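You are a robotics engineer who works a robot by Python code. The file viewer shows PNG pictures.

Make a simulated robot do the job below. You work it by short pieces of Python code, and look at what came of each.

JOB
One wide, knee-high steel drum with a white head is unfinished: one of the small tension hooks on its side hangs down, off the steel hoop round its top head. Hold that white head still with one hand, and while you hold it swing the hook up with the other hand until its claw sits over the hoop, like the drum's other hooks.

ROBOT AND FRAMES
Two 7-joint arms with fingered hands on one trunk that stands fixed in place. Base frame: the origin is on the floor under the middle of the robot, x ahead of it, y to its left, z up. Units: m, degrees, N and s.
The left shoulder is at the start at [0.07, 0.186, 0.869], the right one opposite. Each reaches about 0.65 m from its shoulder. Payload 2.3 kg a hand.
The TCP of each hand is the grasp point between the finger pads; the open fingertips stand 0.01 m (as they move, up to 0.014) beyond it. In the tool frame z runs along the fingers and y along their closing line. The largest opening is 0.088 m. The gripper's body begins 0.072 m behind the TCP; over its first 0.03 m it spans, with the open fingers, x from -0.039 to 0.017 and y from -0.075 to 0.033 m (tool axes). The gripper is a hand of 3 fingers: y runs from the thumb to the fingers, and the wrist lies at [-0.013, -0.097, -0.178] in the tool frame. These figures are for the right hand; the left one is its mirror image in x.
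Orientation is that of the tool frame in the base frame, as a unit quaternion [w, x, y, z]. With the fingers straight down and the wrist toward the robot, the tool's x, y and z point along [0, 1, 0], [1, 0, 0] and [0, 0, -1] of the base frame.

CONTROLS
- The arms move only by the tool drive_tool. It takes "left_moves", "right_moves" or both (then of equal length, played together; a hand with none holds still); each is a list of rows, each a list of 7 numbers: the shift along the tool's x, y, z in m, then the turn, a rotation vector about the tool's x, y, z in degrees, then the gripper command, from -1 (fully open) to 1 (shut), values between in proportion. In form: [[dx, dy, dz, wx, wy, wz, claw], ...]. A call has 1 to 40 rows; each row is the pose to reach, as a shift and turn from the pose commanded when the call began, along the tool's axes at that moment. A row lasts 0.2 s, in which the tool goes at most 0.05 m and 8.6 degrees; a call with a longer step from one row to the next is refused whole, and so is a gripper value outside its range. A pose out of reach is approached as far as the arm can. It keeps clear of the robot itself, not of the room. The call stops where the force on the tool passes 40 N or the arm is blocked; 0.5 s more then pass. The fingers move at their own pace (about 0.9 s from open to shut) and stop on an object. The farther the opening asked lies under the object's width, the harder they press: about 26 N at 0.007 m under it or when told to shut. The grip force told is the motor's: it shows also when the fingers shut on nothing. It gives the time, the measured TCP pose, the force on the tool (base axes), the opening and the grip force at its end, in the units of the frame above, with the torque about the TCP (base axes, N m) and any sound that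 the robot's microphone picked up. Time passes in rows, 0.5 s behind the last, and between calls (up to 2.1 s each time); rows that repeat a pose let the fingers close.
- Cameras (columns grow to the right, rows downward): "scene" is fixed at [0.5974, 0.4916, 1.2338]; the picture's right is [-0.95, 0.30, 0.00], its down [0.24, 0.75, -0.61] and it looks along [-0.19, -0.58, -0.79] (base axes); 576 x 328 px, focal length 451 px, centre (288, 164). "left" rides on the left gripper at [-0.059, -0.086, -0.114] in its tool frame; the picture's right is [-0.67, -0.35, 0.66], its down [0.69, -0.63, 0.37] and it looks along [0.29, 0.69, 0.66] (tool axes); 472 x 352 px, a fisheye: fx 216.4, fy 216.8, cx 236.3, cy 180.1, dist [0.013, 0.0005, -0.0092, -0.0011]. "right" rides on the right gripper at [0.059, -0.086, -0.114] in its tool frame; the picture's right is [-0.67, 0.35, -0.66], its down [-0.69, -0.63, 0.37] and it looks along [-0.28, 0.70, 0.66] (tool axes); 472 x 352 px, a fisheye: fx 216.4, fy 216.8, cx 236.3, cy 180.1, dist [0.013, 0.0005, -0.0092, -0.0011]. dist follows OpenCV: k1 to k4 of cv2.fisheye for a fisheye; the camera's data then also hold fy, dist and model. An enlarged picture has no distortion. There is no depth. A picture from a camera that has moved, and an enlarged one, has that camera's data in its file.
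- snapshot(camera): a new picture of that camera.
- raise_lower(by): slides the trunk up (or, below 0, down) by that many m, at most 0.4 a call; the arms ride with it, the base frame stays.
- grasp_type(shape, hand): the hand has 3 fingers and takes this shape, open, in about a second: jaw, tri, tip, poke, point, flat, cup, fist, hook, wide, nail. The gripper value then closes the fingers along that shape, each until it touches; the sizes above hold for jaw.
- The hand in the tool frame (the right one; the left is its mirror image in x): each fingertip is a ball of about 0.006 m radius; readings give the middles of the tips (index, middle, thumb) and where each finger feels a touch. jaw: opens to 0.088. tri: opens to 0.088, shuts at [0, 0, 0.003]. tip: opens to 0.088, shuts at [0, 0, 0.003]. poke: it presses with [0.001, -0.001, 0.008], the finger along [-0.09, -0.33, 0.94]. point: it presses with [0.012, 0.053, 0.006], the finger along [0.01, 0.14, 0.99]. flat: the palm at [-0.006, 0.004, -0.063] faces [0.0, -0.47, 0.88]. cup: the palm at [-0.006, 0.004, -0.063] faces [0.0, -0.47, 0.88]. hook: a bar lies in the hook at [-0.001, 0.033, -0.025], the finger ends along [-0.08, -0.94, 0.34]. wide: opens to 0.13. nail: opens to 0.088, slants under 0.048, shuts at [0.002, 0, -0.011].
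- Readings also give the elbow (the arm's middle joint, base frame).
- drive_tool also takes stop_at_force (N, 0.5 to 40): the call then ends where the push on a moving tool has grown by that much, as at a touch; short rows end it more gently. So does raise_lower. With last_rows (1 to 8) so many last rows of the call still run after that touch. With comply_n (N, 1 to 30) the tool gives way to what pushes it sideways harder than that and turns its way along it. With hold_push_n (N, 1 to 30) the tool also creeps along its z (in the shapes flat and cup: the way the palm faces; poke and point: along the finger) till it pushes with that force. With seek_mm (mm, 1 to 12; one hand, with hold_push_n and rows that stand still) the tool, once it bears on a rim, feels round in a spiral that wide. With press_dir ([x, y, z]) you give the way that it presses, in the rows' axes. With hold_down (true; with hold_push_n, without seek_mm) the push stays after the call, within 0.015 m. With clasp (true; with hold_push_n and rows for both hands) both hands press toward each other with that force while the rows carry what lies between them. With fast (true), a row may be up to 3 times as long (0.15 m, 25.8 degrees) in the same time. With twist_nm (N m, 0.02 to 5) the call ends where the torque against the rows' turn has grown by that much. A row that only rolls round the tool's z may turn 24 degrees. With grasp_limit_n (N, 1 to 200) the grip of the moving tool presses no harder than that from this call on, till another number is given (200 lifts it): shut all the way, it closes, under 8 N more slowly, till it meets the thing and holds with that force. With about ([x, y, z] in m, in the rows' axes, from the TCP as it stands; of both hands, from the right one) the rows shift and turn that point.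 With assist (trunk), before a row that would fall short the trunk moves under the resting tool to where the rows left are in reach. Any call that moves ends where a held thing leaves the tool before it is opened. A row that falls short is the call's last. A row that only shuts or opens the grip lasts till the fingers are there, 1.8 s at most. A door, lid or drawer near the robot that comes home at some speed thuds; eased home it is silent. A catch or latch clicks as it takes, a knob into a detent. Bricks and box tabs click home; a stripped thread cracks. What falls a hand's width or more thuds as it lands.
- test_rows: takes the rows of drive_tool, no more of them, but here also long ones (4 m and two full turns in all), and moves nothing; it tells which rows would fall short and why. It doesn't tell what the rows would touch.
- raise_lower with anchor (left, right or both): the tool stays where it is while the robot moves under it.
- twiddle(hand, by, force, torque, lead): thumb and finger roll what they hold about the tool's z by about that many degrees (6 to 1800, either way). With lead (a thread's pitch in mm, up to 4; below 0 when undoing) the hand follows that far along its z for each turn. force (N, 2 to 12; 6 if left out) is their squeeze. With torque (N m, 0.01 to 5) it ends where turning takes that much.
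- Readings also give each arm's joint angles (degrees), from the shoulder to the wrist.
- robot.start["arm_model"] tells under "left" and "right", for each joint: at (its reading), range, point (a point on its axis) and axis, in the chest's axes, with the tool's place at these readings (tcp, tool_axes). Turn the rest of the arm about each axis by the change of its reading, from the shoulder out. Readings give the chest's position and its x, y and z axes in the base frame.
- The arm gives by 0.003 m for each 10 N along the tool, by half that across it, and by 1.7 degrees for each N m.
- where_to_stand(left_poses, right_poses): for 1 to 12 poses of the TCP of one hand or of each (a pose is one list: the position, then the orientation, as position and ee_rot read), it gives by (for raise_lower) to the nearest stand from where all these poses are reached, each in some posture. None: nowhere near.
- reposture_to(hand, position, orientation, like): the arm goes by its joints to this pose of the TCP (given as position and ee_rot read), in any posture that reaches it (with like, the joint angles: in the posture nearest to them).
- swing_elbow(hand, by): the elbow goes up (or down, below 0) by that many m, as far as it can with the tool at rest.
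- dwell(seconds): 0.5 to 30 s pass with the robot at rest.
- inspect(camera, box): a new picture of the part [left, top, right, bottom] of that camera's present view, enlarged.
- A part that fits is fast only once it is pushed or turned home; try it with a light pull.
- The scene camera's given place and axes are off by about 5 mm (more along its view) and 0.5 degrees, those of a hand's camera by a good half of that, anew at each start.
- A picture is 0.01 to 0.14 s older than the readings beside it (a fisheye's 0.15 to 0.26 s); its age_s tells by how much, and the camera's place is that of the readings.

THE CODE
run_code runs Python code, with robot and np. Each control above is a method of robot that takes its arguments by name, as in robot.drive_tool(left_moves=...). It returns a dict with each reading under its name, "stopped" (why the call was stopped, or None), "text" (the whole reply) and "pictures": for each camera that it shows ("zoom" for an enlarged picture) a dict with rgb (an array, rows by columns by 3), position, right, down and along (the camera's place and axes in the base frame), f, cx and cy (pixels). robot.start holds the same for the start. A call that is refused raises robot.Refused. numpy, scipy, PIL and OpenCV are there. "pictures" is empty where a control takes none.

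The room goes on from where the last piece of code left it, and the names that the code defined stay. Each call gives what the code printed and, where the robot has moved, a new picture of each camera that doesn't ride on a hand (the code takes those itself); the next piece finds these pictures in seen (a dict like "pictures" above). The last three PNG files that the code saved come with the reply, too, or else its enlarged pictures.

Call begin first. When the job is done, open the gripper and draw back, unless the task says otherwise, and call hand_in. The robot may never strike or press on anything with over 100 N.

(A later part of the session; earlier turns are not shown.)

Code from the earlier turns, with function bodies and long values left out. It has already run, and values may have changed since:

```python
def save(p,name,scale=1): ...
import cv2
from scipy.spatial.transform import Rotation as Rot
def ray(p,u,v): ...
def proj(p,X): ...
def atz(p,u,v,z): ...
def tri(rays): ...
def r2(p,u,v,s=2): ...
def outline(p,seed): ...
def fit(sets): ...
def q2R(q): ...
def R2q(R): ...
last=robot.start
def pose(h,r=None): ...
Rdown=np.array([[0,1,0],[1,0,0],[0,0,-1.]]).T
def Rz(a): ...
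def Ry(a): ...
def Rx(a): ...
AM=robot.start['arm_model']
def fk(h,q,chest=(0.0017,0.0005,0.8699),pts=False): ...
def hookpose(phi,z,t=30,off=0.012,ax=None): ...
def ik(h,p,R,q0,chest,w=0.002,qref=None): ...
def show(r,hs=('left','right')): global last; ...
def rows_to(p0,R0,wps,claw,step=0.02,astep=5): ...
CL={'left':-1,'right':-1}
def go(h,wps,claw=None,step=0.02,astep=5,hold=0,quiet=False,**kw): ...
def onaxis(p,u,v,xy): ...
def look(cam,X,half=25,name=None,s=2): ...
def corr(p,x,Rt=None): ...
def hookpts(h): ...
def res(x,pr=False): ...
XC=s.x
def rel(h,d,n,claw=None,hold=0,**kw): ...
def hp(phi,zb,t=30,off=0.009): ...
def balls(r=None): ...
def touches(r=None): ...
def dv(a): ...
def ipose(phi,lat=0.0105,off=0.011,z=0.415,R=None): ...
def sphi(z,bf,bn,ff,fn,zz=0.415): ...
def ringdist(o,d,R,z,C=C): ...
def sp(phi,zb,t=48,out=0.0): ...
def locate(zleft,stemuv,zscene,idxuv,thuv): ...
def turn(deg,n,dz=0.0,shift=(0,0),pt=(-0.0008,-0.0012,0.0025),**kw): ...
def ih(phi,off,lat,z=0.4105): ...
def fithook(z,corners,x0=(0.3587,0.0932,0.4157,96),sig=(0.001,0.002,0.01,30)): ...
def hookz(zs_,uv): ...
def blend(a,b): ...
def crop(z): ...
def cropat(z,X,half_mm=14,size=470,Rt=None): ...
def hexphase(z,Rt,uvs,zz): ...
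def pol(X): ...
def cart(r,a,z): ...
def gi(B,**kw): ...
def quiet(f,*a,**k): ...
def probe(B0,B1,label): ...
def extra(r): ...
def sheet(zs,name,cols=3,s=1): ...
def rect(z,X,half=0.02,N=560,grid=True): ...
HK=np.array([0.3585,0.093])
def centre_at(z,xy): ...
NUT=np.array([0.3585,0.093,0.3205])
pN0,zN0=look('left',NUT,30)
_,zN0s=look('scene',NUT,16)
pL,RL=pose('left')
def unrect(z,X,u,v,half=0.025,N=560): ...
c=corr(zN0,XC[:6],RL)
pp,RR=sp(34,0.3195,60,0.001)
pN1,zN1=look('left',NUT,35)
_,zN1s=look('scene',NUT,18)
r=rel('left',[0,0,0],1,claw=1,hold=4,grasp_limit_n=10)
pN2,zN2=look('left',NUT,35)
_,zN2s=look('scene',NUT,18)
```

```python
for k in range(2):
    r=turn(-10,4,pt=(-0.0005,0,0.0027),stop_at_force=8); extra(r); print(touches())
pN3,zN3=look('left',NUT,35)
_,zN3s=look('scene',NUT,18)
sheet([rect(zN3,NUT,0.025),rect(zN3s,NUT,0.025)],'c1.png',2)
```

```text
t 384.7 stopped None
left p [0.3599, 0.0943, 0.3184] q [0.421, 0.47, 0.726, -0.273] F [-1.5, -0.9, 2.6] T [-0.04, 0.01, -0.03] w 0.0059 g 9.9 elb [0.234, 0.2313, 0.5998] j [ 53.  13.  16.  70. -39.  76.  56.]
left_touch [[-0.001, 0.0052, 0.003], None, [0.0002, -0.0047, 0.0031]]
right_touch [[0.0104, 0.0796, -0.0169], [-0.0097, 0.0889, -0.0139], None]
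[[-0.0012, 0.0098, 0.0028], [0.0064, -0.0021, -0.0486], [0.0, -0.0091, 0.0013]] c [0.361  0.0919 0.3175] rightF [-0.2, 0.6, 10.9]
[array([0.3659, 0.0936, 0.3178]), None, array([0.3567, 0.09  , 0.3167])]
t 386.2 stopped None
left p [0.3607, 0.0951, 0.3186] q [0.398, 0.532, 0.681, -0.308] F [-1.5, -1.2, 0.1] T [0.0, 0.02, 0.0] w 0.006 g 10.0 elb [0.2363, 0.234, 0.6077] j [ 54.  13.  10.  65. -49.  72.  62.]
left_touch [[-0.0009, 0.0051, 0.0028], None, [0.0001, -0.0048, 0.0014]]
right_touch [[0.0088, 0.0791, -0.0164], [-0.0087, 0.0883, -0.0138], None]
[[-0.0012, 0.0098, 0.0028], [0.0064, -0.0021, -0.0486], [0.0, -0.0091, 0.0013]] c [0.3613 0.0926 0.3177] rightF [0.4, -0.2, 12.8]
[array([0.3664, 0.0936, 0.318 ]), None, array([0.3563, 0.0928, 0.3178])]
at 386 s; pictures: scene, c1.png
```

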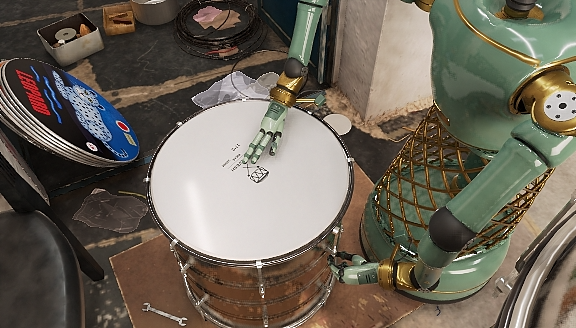

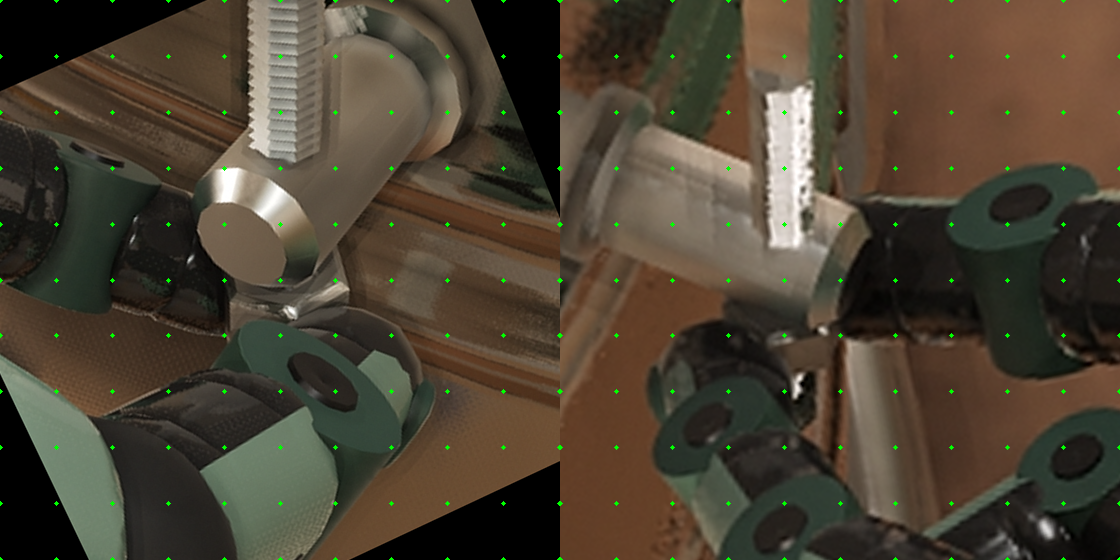

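```python
r=rel('left',[0,0,0],1,claw=0.55,hold=3); extra(r)
pN4,zN4=look('left',NUT,35)
_,zN4s=look('scene',NUT,18)
sheet([rect(zN1s,NUT,0.025),rect(zN4s,NUT,0.025),rect(zN4,NUT,0.025)],'c1.png',3)
```

```text
t 388.0 stopped None
left p [0.3608, 0.0955, 0.3188] q [0.398, 0.532, 0.681, -0.308] F [0.0, -0.5, 0.2] T [0.0, 0.0, -0.04] w 0.0189 g 0.0 elb [0.2373, 0.2344, 0.6053] j [ 54.  13.  10.  65. -49.  72.  62.]
right_touch [[0.01, 0.079, -0.0162], [-0.0089, 0.0881, -0.0132], None]
[[-0.0005, 0.0156, 0.0038], [0.0074, -0.0027, -0.0405], [0.0004, -0.0174, 0.0027]] rightF [-0.4, -0.6, 11.9]
at 388 s; pictures: scene, c1.png
```

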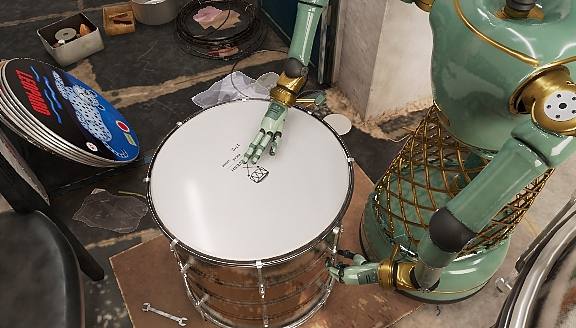

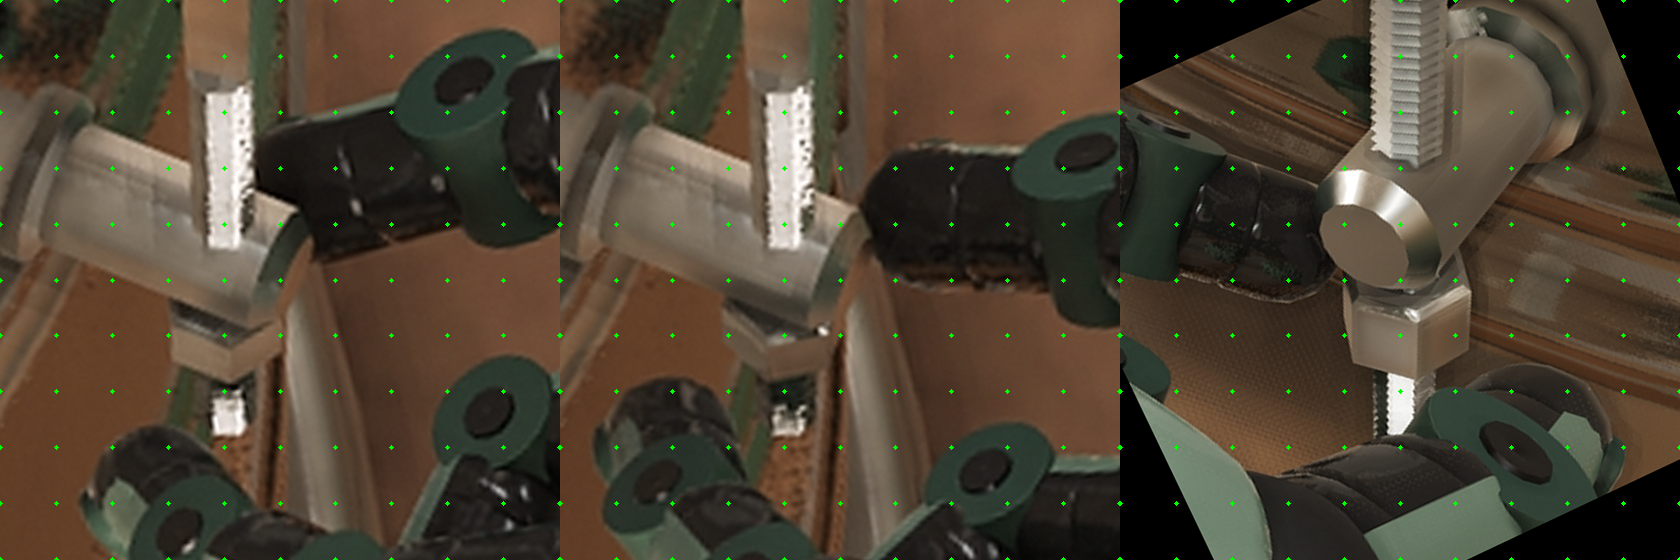

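```python
print([j['range'] for j in AM['left']['joints']] if 'joints' in AM['left'] else AM['left'].keys())
NB_=np.array([0.3600,0.0920,0.3172])
def npz(phi,t=60,out=0.0,B=None):
    R=Rz(phi)@Rx(-t)@Rdown
    B=(NB_ if B is None else B)+out*dv(phi+90)
    return B-R@np.array([-0.0005,0,0.0027]),R
p0,R0=pose('left')
for a in (-12,-20,48,56,64):
    wps=[npz(x) for x in np.linspace(14,a,9)[1:]]
    t=robot.test_rows(left_moves=rows_to(p0,R0,wps,CL['left'],0.012,8)); print(a,t['text'].split('\n')[0][:300])
```

```text
dict_keys(['at', 'range', 'point', 'axis', 'slides', 'tcp', 'tool_axes'])
-12 every row is in reach
-20 left hand would fall short: row 8 (row 8: the arm is stretched; short by 0.001 m and 4.0 degrees; the last pose is in reach with the trunk moved by -0.1 m; with assist the robot looks for a place from which the rows are in reach)
48 every row is in reach
56 every row is in reach
64 every row is in reach
at 388 s; pictures: scene
```

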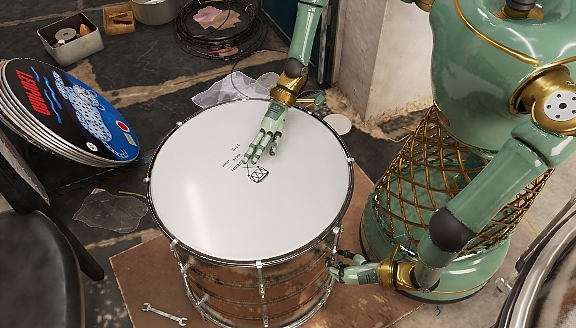

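```python
def handphi():
    R=pose('left')[1]; return np.degrees(np.arctan2(R[1,1],R[0,1]))
def arc(a1,claw,B=None,astep=7.5,guard=8,hold=1,t=60,**kw):
    a0=handphi(); n=max(1,int(np.ceil(abs(a1-a0)/astep)))
    wps=[npz(x,t=t,B=B) for x in np.linspace(a0,a1,n+1)[1:]]
    r=quiet(go,'left',wps,claw=claw,step=0.02,astep=8.4,hold=hold,stop_at_force=guard,**kw)
    return r
def grip(c,hold=3,**kw): return quiet(rel,'left',[0,0,0],1,claw=c,hold=hold,**kw)
def st(tag,r):
    t=touches(r); b=balls(r)
    print(tag,'phi',round(handphi(),1),'stop',r['stopped'],'F',r['left_force'],'Tz',r['left_wrist_torque'][2],'w',r['left_width'],'mid',np.round((b[0]+b[1])*500,1),'touch',[None if x is None else np.round(x*1000,1).tolist() for x in t],'RF',r['right_force'][2]); extra(r)
r=grip(1,4,grasp_limit_n=10); st('close',r)
r=arc(2,1); st('turn',r)
r=grip(0.58); st('open',r)
_,zR0s=look('scene',NUT,18); _,zR0=look('left',NUT,35); PR0=pose('left')
r=arc(62,0.58); st('back',r)
_,za_=look('scene',NUT,18); _,zb_=look('left',NUT,35)
sheet([rect(zR0s,NUT,0.025),rect(zR0,NUT,0.025),rect(za_,NUT,0.025),rect(zb_,NUT,0.025)],'c1.png',2)
```

```text
close phi 14.1 stop None F [1.2, -0.2, 0.5] Tz 0.02 w 0.0026 mid [361.   92.4 318. ] touch [[366.7, 93.9, 316.9], None, [356.9, 92.1, 317.8]] RF 12.1
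turn phi 2.2 stop None F [4.1, 2.0, 2.8] Tz 0.03 w 0.0019 mid [361.7  92.6 317.1] touch [[367.5, 92.5, 316.1], None, [357.2, 92.5, 316.8]] RF 13.3
open phi 2.1 stop None F [-0.3, 0.4, -0.1] Tz -0.01 w 0.0188 mid [360.7  93.8 317.2] touch [None, None, None] RF 12.4
back phi 61.7 stop None F [-0.5, 0.2, 0.5] Tz -0.04 w 0.0188 mid [356.   89.5 316.7] touch [None, None, None] RF 12.1
at 396 s; pictures: scene, c1.png
```

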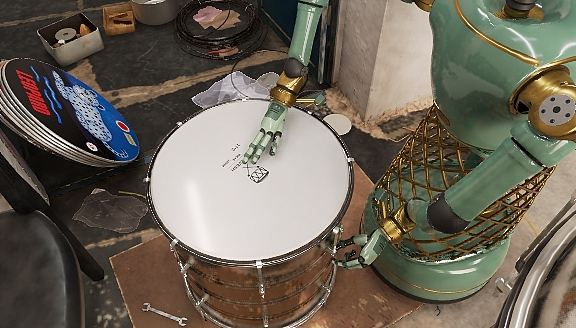

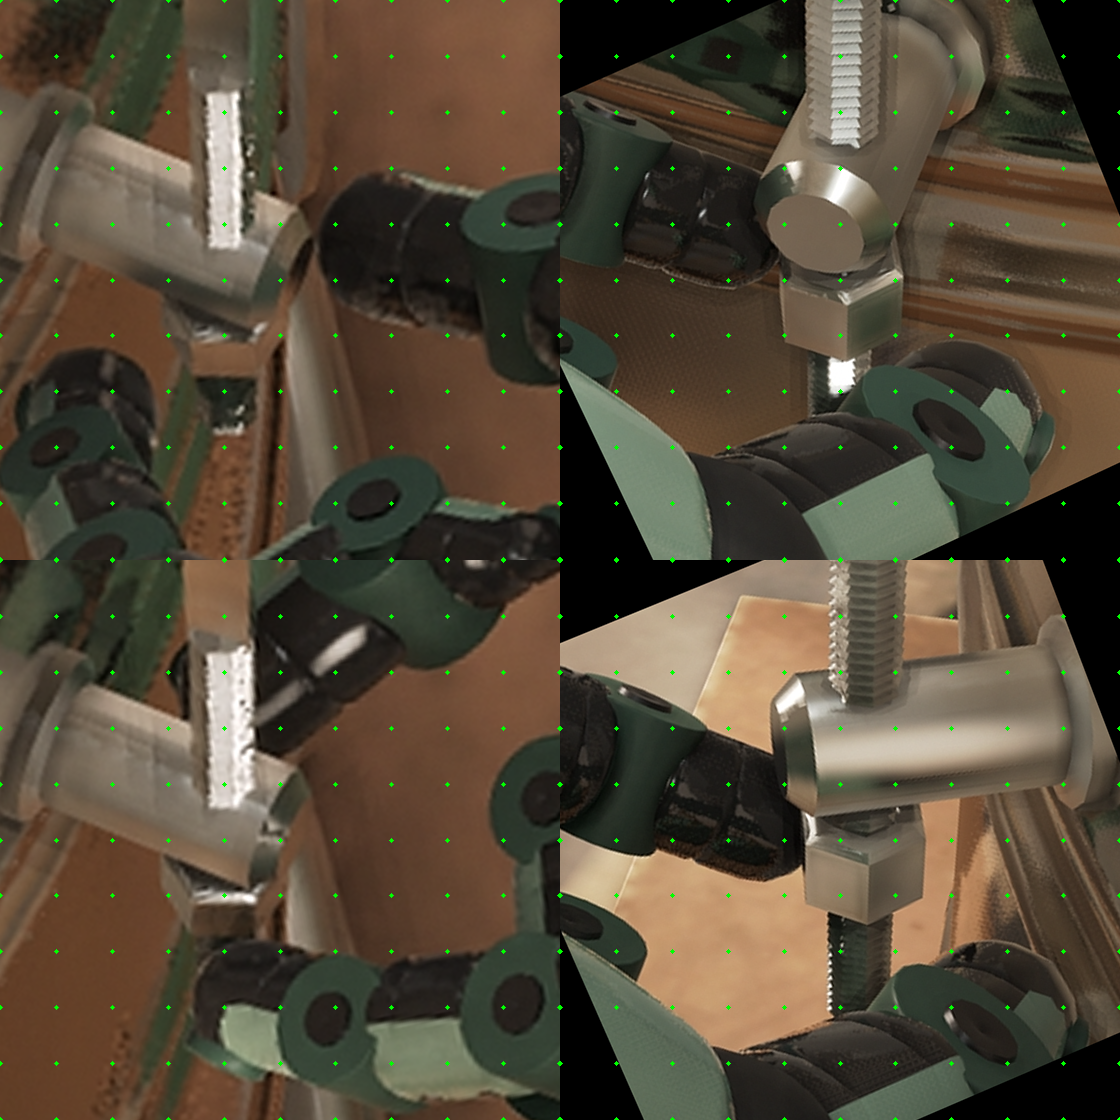

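```python
def Bn(phi,dz=0.0): # nut centre in the reported hand frame
    return np.array([np.interp(phi,[2,34,62],[0.3612,0.3600,0.3585]),np.interp(phi,[2,34,62],[0.0925,0.0921,0.0915]),0.3168+dz])
def centre(phi,claw,dz=0.0):
    return quiet(go,'left',[npz(phi,B=Bn(phi,dz))],claw=claw,step=0.003,hold=1,stop_at_force=8)
r=centre(62,0.58); st('centre',r)
r=grip(1,4,grasp_limit_n=10); st('close',r)
_,za_=look('scene',NUT,18); _,zb_=look('left',NUT,35)
sheet([rect(za_,NUT,0.025),rect(zb_,NUT,0.025)],'c1.png',2)
```

```text
centre phi 62.0 stop None F [-0.7, -0.2, 0.3] Tz 0.01 w 0.0188 mid [357.5  91.8 315.1] touch [None, None, None] RF 12.7
close phi 62.0 stop None F [0.6, 2.4, -0.2] Tz 0.04 w 0.0043 mid [359.2  91.8 316. ] touch [[363.0, 96.5, 316.3], None, [356.4, 88.3, 315.9]] RF 12.2
at 398 s; pictures: scene, c1.png
```

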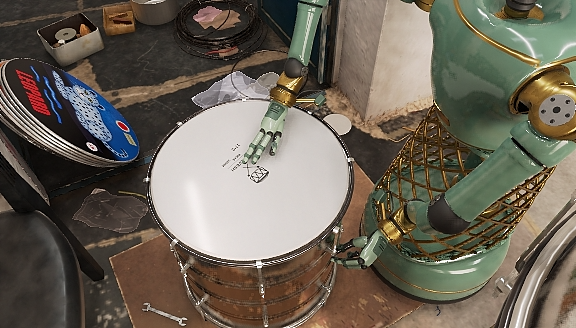

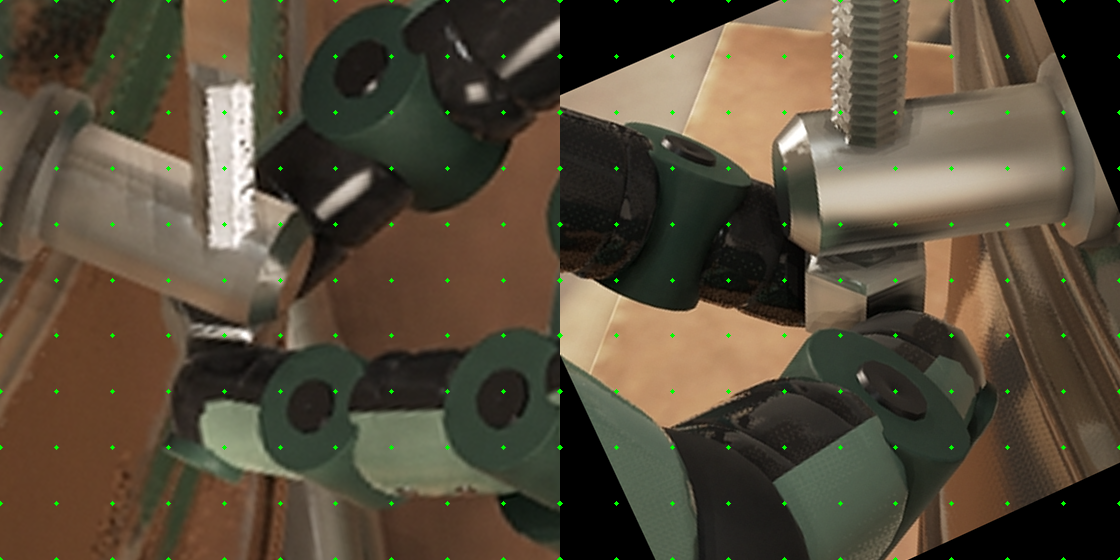

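```python
def arc(a1,claw,dz=0.0,astep=7.5,guard=8,hold=1,t=60,**kw):
    a0=handphi(); n=max(1,int(np.ceil(abs(a1-a0)/astep-0.1)))
    wps=[npz(x,t=t,B=Bn(x,dz)) for x in np.linspace(a0,a1,n+1)[1:]]
    return quiet(go,'left',wps,claw=claw,step=0.02,astep=8.5,hold=hold,stop_at_force=guard,**kw)
r=arc(32,1); st('t1',r)
r=arc(2,1); st('t2',r)
r=grip(0.58); st('open',r)
_,zR1s=look('scene',NUT,18); _,zR1=look('left',NUT,35)
sheet([rect(zR0s,NUT,0.025),rect(zR0,NUT,0.025),rect(zR1s,NUT,0.025),rect(zR1,NUT,0.025)],'c1.png',2)
nstrokes=1
```

```text
t1 phi 31.9 stop None F [0.3, 1.3, 0.0] Tz 0.02 w 0.0051 mid [360.   92.3 315. ] touch [[365.1, 94.1, 315.2], None, [355.4, 90.2, 315.6]] RF 11.7
t2 phi 2.0 stop None F [-0.7, 2.9, -1.7] Tz 0.01 w 0.005 mid [360.5  92.5 318.6] touch [[365.6, 92.3, 319.4], None, [354.4, 92.4, 318.6]] RF 12.6
open phi 2.4 stop None F [-0.5, 0.8, -1.5] Tz 0.0 w 0.0183 mid [360.6  92.6 317. ] touch [None, None, None] RF 12.0
at 403 s; pictures: scene, c1.png
```

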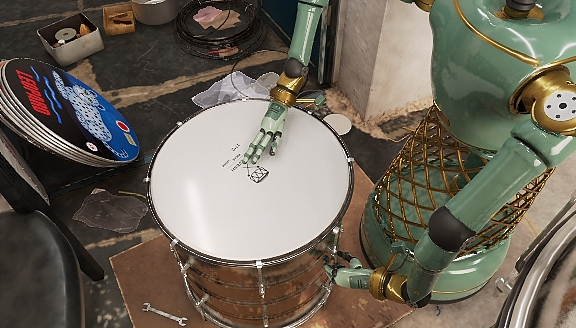

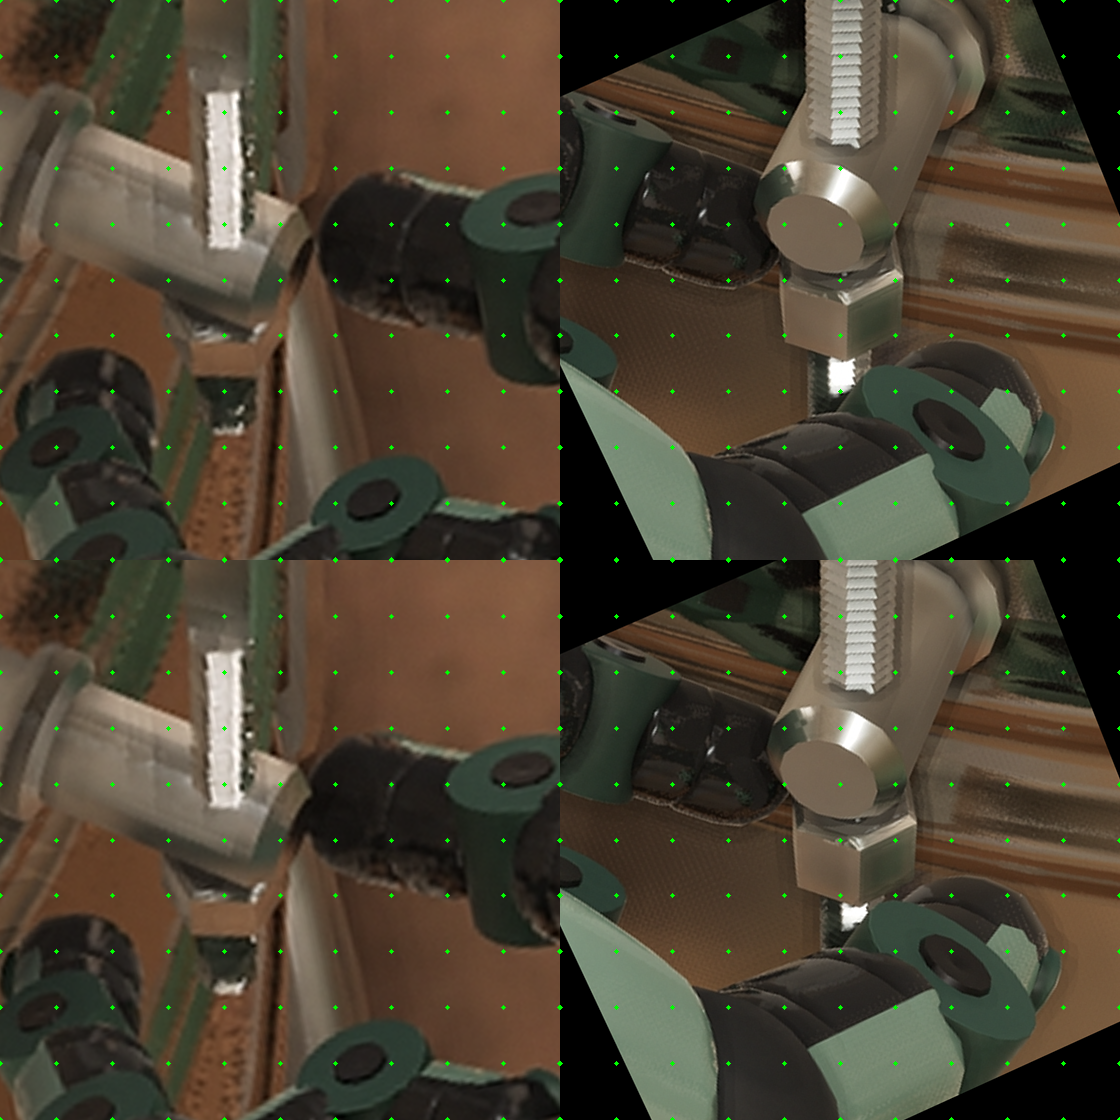

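```python
def stroke(a0,a1,dz=0.0,verbose=False):
    global nstrokes
    m=(a0+a1)/2; log=[]
    for tag,f in (('b1',lambda:arc(m,0.58,dz)),('b2',lambda:arc(a0,0.58,dz)),('c',lambda:centre(a0,0.58,dz)),('close',lambda:grip(1,4,grasp_limit_n=10)),('t1',lambda:arc(m,1,dz)),('t2',lambda:arc(a1,1,dz)),('open',lambda:grip(0.58))):
        r=f(); extra(r)
        if verbose or r['stopped']: st(tag,r)
        if tag in('close','t1','t2'):
            t=touches(r); sep=None if (t[0] is None or t[2] is None) else round(np.linalg.norm(t[0]-t[2])*1000,1)
            b=balls(r); log.append((tag,sep,round(np.linalg.norm(b[0]-b[1])*1000,1),round(float(np.linalg.norm(r['left_force'])),1),r['left_wrist_torque'][2]))
        if r['stopped']: print(log); return False
    nstrokes+=1 if a1<a0 else -1
    print(nstrokes,log,'elb',r['left_elbow'],'RF',r['right_force'][2]); return True
for k in range(5):
    if not stroke(62,2): break
_,zR2s=look('scene',NUT,18); _,zR2=look('left',NUT,35)
sheet([rect(zR0s,NUT,0.025),rect(zR0,NUT,0.025),rect(zR2s,NUT,0.025),rect(zR2,NUT,0.025)],'c1.png',2)
```

```text
>> ["stopped in row 3 (left hand): the force on the tool changed by as much as was asked; the commanded pose now lies on the row's line, as far along as the tool got"]
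t1 phi 54.1 stop stopped in row 3 (left hand): the force on the tool changed by as much as was asked; the commanded pose now lies on the row's line, as far along as the tool got F [-0.1, 1.9, -4.8] Tz 0.03 w 0.0034 mid [360.   92.5 313.7] touch [[362.3, 97.1, 317.3], None, [357.0, 89.8, 317.3]] RF 13.7
  >> ["stopped in row 3 (left hand): the force on the tool changed by as much as was asked; the commanded pose now lies on the row's line, as far along as the tool got"]
[('close', np.float64(10.7), np.float64(14.0), 2.6, 0.03), ('t1', np.float64(9.1), np.float64(13.7), 5.2, 0.03)]
at 410 s; pictures: scene, c1.png
```

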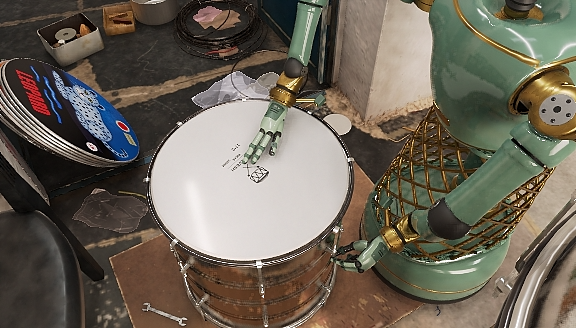

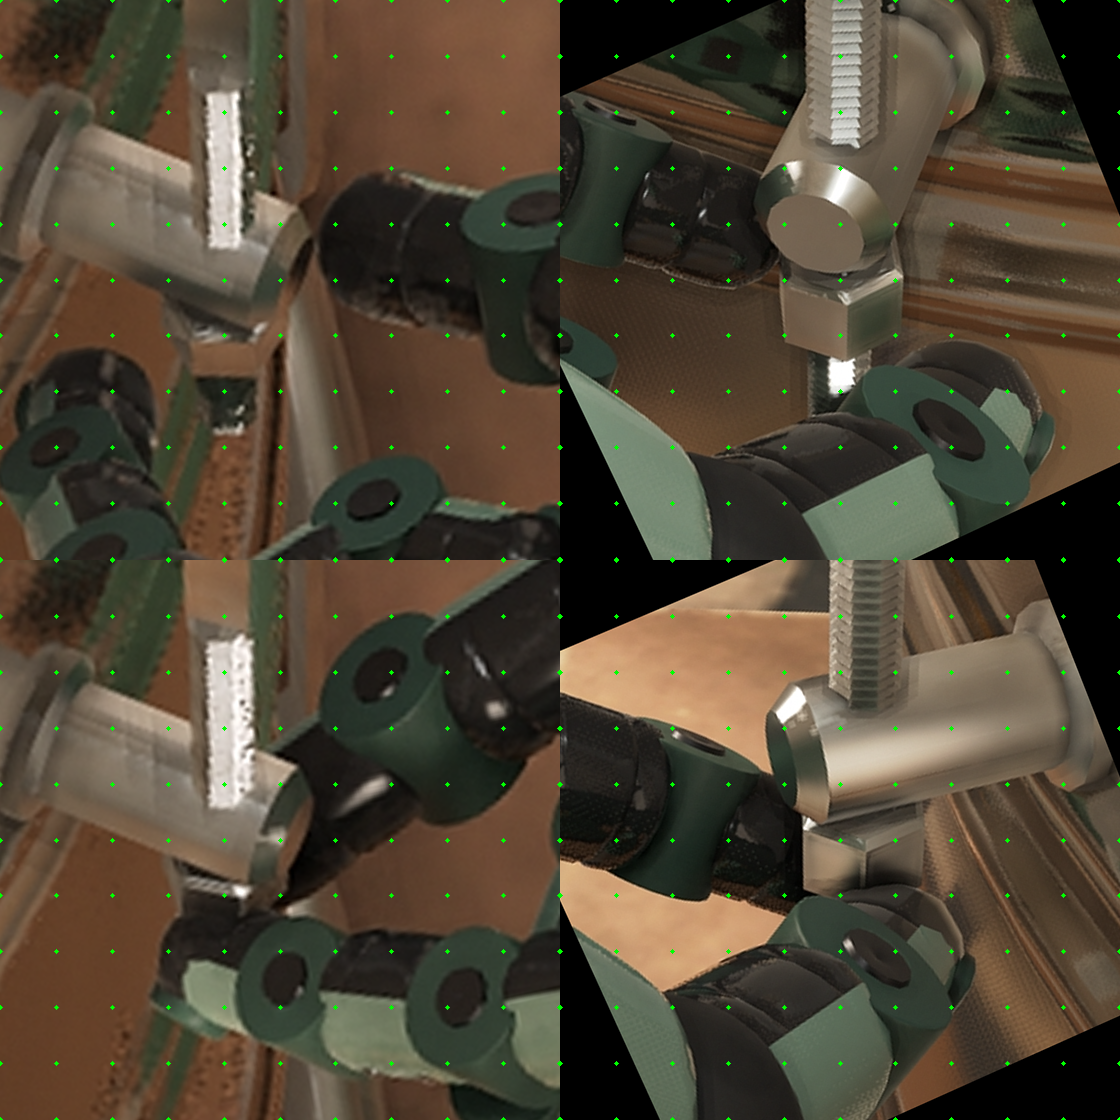

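```python
DZ=0.0013
r=grip(0.58); st('open',r)
r=centre(54,0.58,DZ); st('c',r)
r=centre(54,0.58,DZ); st('c',r)
r=grip(1,4,grasp_limit_n=8); st('close',r)
r=arc(32,1,DZ); st('t1',r)
if not r['stopped']:
    r=arc(2,1,DZ); st('t2',r)
    r=grip(0.58); st('open',r)
_,zR2s=look('scene',NUT,18); _,zR2=look('left',NUT,35)
sheet([rect(zR2s,NUT,0.025),rect(zR2,NUT,0.025)],'c1.png',2)
```

```text
open phi 54.3 stop None F [-0.3, -0.2, -0.2] Tz -0.01 w 0.0187 mid [359.7  91.8 313. ] touch [None, None, None] RF 14.5
c phi 54.3 stop None F [0.3, 0.3, 0.3] Tz -0.02 w 0.0187 mid [359.2  91.  319.1] touch [None, None, None] RF 11.2
c phi 53.7 stop None F [-0.3, -0.5, -0.6] Tz -0.02 w 0.0187 mid [359.   92.9 318.3] touch [None, None, None] RF 11.3
close phi 53.7 stop None F [0.5, 0.2, 0.3] Tz -0.03 w 0.0066 mid [359.2  93.3 319.1] touch [[363.5, 97.6, 318.9], None, [357.3, 89.8, 319.3]] RF 12.8
t1 phi 31.7 stop None F [0.2, 1.3, -0.4] Tz 0.05 w 0.0063 mid [360.2  92.9 318.1] touch [[365.3, 96.1, 318.5], None, [356.1, 91.4, 317.2]] RF 11.4
t2 phi 1.7 stop None F [-1.5, 2.7, 1.5] Tz -0.04 w 0.0062 mid [360.1  93.4 318.9] touch [[365.4, 92.5, 318.4], None, [355.3, 93.5, 317.8]] RF 11.4
open phi 2.1 stop None F [-0.2, -0.2, -0.3] Tz -0.02 w 0.0192 mid [363.4  92.2 317.2] touch [None, None, None] RF 11.4
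at 421 s; pictures: scene, c1.png
```

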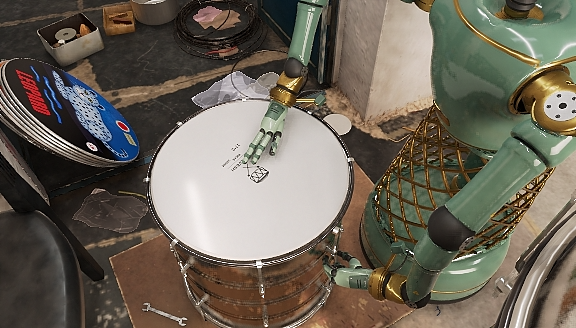

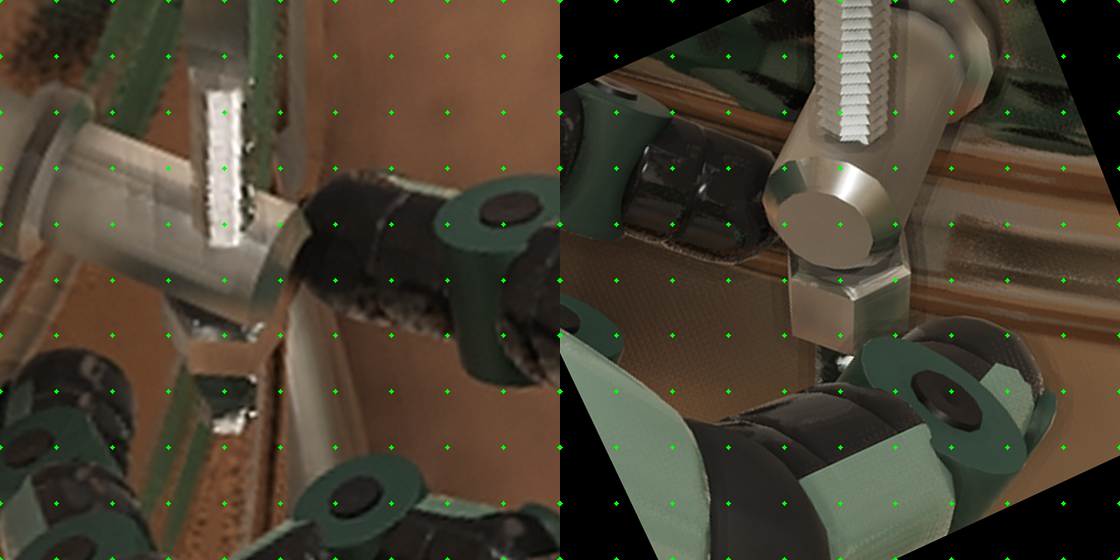

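```python
nstrokes=2
def shift(a,b,box,m=14):
    x0,y0,x1,y1=box
    A=cv2.cvtColor(a['rgb'],cv2.COLOR_RGB2GRAY).astype(np.float32); B=cv2.cvtColor(b['rgb'],cv2.COLOR_RGB2GRAY).astype(np.float32)
    s=cv2.matchTemplate(B[y0-m:y1+m,x0-m:x1+m],A[y0:y1,x0:x1],cv2.TM_CCOEFF_NORMED)
    j,i=np.unravel_index(s.argmax(),s.shape)
    def sub(l,c,r): return 0.5*(l-r)/(l-2*c+r)
    try: dx=i-m+sub(*s[j,i-1:i+2]); dy=j-m+sub(*s[j-1:j+2,i])
    except Exception: dx,dy=i-m,j-m
    return round(float(dx),1),round(float(dy),1),round(float(s.max()),2)
S=[rect(z,NUT,0.025,grid=False) for z in (zR0s,zR1s,zR2s)]
for s_ in S[1:]:
    print('post',shift(S[0],s_,(60,110,180,280)),'rodtop',shift(S[0],s_,(190,70,260,120)),'rod/post',shift(S[0],s_,(195,220,255,265)),'nut',shift(S[0],s_,(180,325,270,385)),'rodend',shift(S[0],s_,(200,410,255,445)))
S2=[rect(z,NUT,0.025,grid=False) for z in (zR0,zR1,zR2)]
for s_ in S2[1:]:
    print('postend',shift(S2[0],s_,(205,160,330,270),25),'rod/post',shift(S2[0],s_,(250,110,320,160),25),'nut',shift(S2[0],s_,(225,285,340,360),25))
print([z['position'] for z in (zR0,zR1,zR2)])
sheet([{'rgb':s['rgb'][130:430,170:400]} for s in S2]+[{'rgb':s['rgb'][180:480,110:340]} for s in S],'c1.png',3,2)
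```

```text
post (0.6, -0.2, 0.99) rodtop (1.0, -0.5, 0.97) rod/post (-0.0, -0.9, 0.96) nut (-0.8, 0.4, 0.88) rodend (0.7, -2.8, 0.79)
post (0.3, -1.2, 0.99) rodtop (1.2, -0.8, 0.97) rod/post (0.2, -1.5, 0.97) nut (-2.2, -0.9, 0.82) rodend (-0.0, -6.9, 0.65)
postend (13.1, -14.5, 0.97) rod/post (14.3, -14.6, 0.98) nut (12.6, -14.4, 0.91)
postend (9.1, -3.4, 0.94) rod/post (9.1, -3.4, 0.98) nut (7.1, -5.2, 0.84)
[array([0.2719, 0.1628, 0.4256]), array([0.2726, 0.1609, 0.4271]), array([0.2742, 0.1613, 0.4266])]
at 421 s; pictures: c1.png
```

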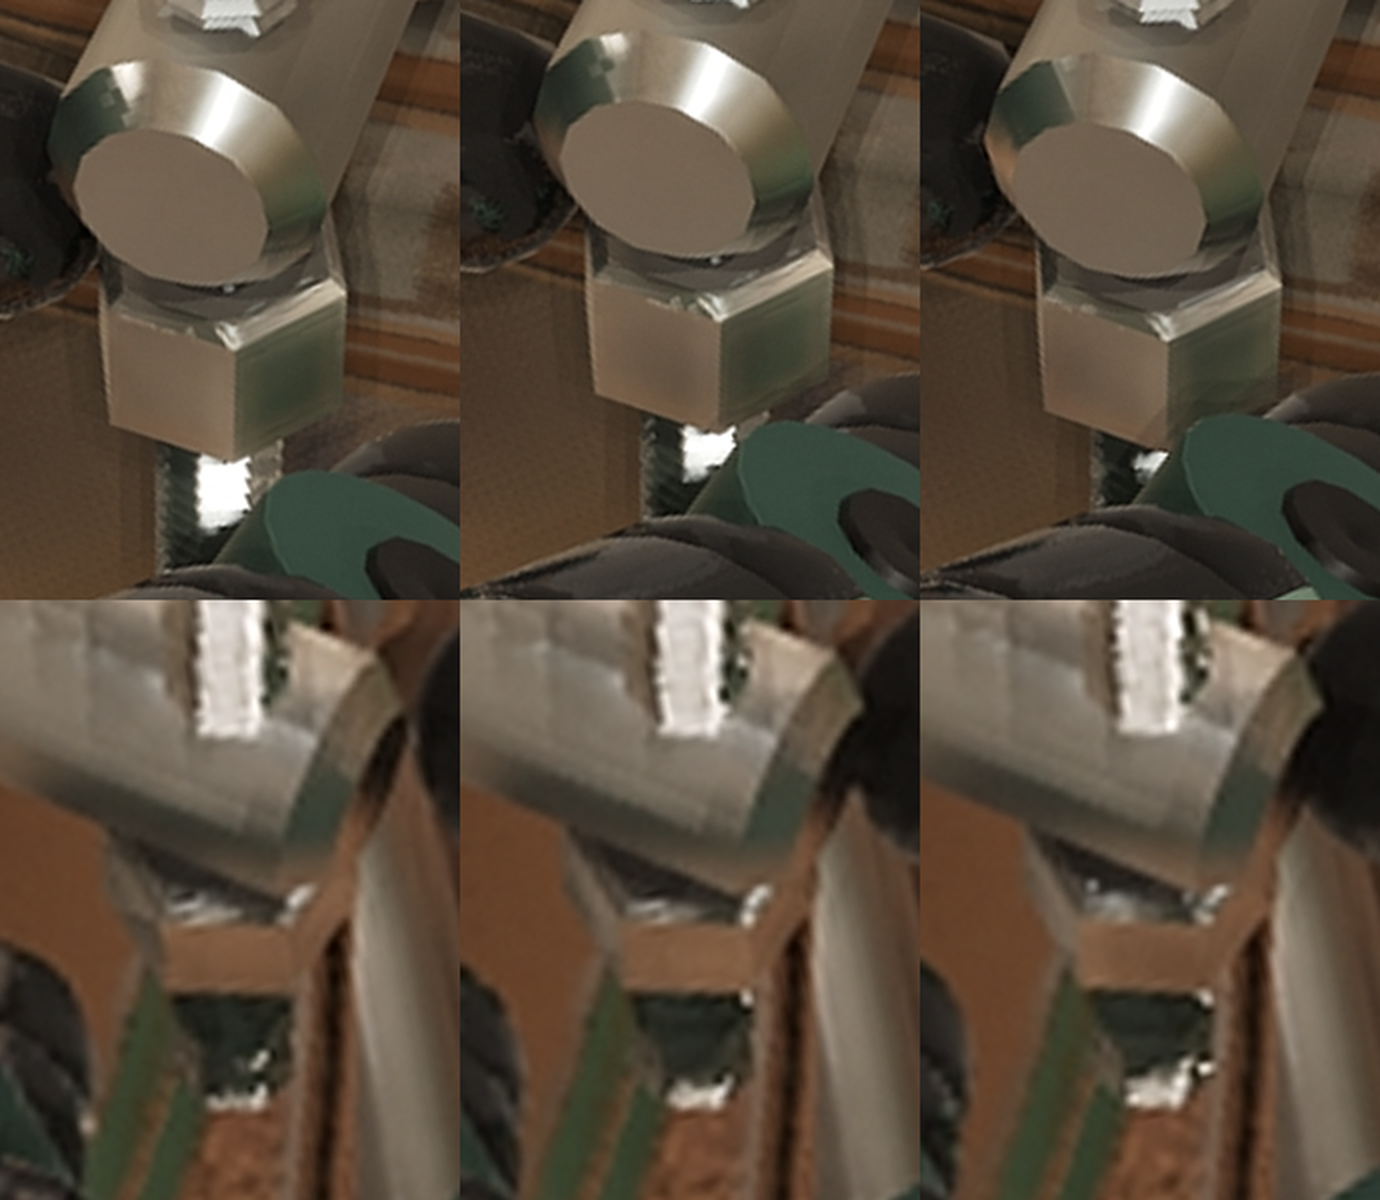

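```python
def stroke(a0,a1,dz=0.0,verbose=False):
    global nstrokes
    m=(a0+a1)/2; log=[]
    for tag,f in (('b1',lambda:arc(m,0.58,dz)),('b2',lambda:arc(a0,0.58,dz)),('c',lambda:centre(a0,0.58,dz)),('close',lambda:grip(1,4,grasp_limit_n=8)),('t1',lambda:arc(m,1,dz)),('t2',lambda:arc(a1,1,dz)),('open',lambda:grip(0.58))):
        r=f(); extra(r)
        if verbose or r['stopped']: st(tag,r)
        if tag in('close','t1','t2'):
            t=touches(r); sep=None if (t[0] is None or t[2] is None) else round(float(np.linalg.norm(t[0]-t[2]))*1000,1)
            b=balls(r); log.append((tag,sep,round(float(b[0][2]+b[1][2])*500,1),round(float(np.linalg.norm(r['left_force'])),1),r['left_wrist_torque'][2]))
        if tag=='t1': MID.append(rect(look('left',NUT,30)[1],NUT,0.015,280))
        if r['stopped']: print(log); return False
    nstrokes+=1 if a1<a0 else -1
    print(nstrokes,log,'elb',r['left_elbow'],'RF',r['right_force'][2]); return True
MID=[]
for k in range(4):
    if not stroke(62,2,DZ): break
_,zR3s=look('scene',NUT,18); _,zR3=look('left',NUT,35)
s_=rect(zR3s,NUT,0.025,grid=False); s2=rect(zR3,NUT,0.025,grid=False)
print('post',shift(S[0],s_,(60,110,180,280)),'rodtop',shift(S[0],s_,(190,70,260,120)),'nut',shift(S[0],s_,(180,325,270,385)))
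print('postend',shift(S2[0],s2,(205,160,330,270),35),'rod/post',shift(S2[0],s2,(250,110,320,160),35),'nut',shift(S2[0],s2,(225,285,340,360),35))
sheet([S[0],S2[0],s_,s2],'c1.png',2); sheet(MID,'c2.png',4)
```

```text
>> ["stopped in row 5 (left hand): the force on the tool changed by as much as was asked; the commanded pose now lies on the row's line, as far along as the tool got"]
t1 phi 31.6 stop stopped in row 5 (left hand): the force on the tool changed by as much as was asked; the commanded pose now lies on the row's line, as far along as the tool got F [-1.6, 2.2, -4.3] Tz 0.0 w 0.0071 mid [358.3  96.1 321.2] touch [[363.3, 96.0, 322.1], None, [356.8, 92.8, 321.3]] RF 11.5
  >> ["stopped in row 5 (left hand): the force on the tool changed by as much as was asked; the commanded pose now lies on the row's line, as far along as the tool got"]
[('close', 8.8, 315.2, 3.1, -0.01), ('t1', 7.3, 321.2, 5.1, 0.0)]
post (0.3, -0.3, 0.95) rodtop (11.0, -11.6, 0.78) nut (-14.0, -13.0, 0.09)
postend (-35.0, -24.0, 0.68) rod/post (-35.0, 35.0, 0.58) nut (-25.2, 11.1, 0.35)
at 428 s; pictures: scene, c1.png, c2.png
```

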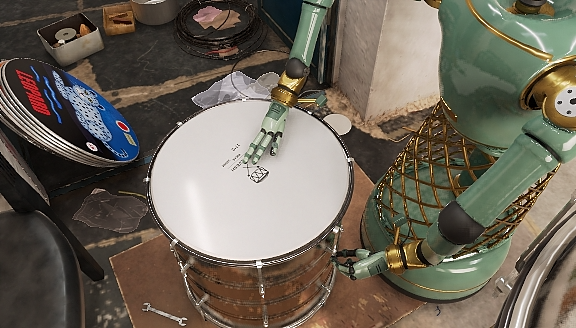

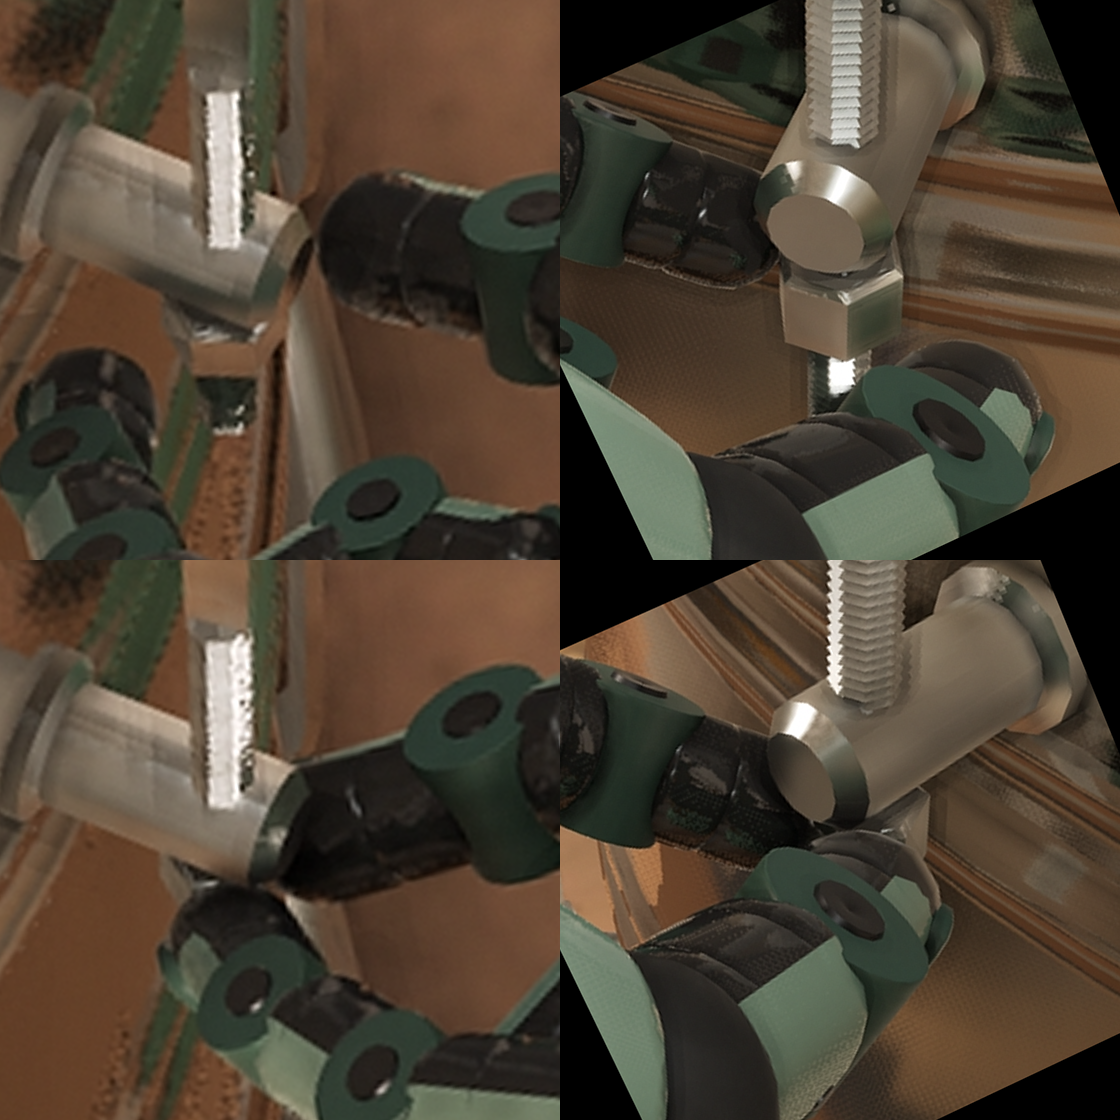

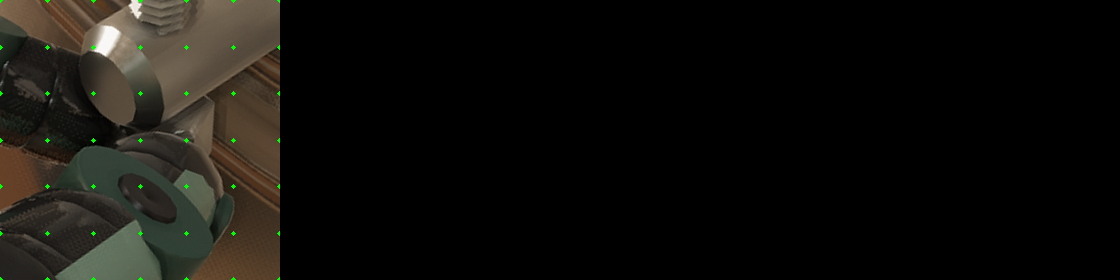

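```python
r=grip(0.58); st('open',r)
CMD=list(pose('left'))
RES=[]
def mv(wps,claw=None,step=0.02,astep=8.5,hold=1,**kw):
    global last
    if claw is not None: CL['left']=claw
    rows=rows_to(CMD[0],CMD[1],[(np.array(p,float),R) for p,R in wps],CL['left'],step,astep); rows+=[rows[-1]]*hold
    r=robot.drive_tool(left_moves=rows,**kw); last=r
    p,R=pose('left',r)
    if r['stopped'] or 'short' in r['text']:
        print('STOP',r['stopped']); extra(r); CMD[0],CMD[1]=p,R; RES.clear()
    else:
        CMD[0],CMD[1]=np.array(wps[-1][0],float),wps[-1][1]
        RES.append(np.r_[p-CMD[0],Rot.from_matrix(R@CMD[1].T).as_rotvec()])
    return r
def rebase():
    m=np.mean(RES,0); print('rebase',len(RES),np.round(m[:3]*1000,1),np.round(np.degrees(m[3:]),2),'sd',np.round(np.std(RES,0)[:3]*1000,1))
    CMD[0]=CMD[0]+m[:3]; CMD[1]=Rot.from_rotvec(m[3:]).as_matrix()@CMD[1]; RES.clear()
B0=np.array([0.3600,0.0925,0.3180])
for k in range(6):
    r=mv([npz(32,B=B0,out=0.003*(k%2==0))],0.58,step=0.003,stop_at_force=10)
rebase()
r=mv([npz(32,B=B0)],0.58,step=0.003,stop_at_force=10); st('c',r)
_,za_=look('scene',NUT,18); _,zb_=look('left',NUT,35)
sheet([rect(za_,NUT,0.025),rect(zb_,NUT,0.025)],'c1.png',2)
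```

```text
open phi 31.6 stop None F [0.7, -0.4, 0.9] Tz 0.0 w 0.017 mid [359.6  94.7 318.2] touch [None, None, None] RF 12.7
rebase 6 [ 0.  -1.5  0.2] [-0.13 -0.11  0.12] sd [0.7 0.7 0.5]
c phi 32.1 stop None F [-1.0, 0.0, -0.4] Tz 0.01 w 0.0174 mid [359.7  92.3 319.1] touch [None, None, None] RF 12.1
at 436 s; pictures: scene, c1.png
```

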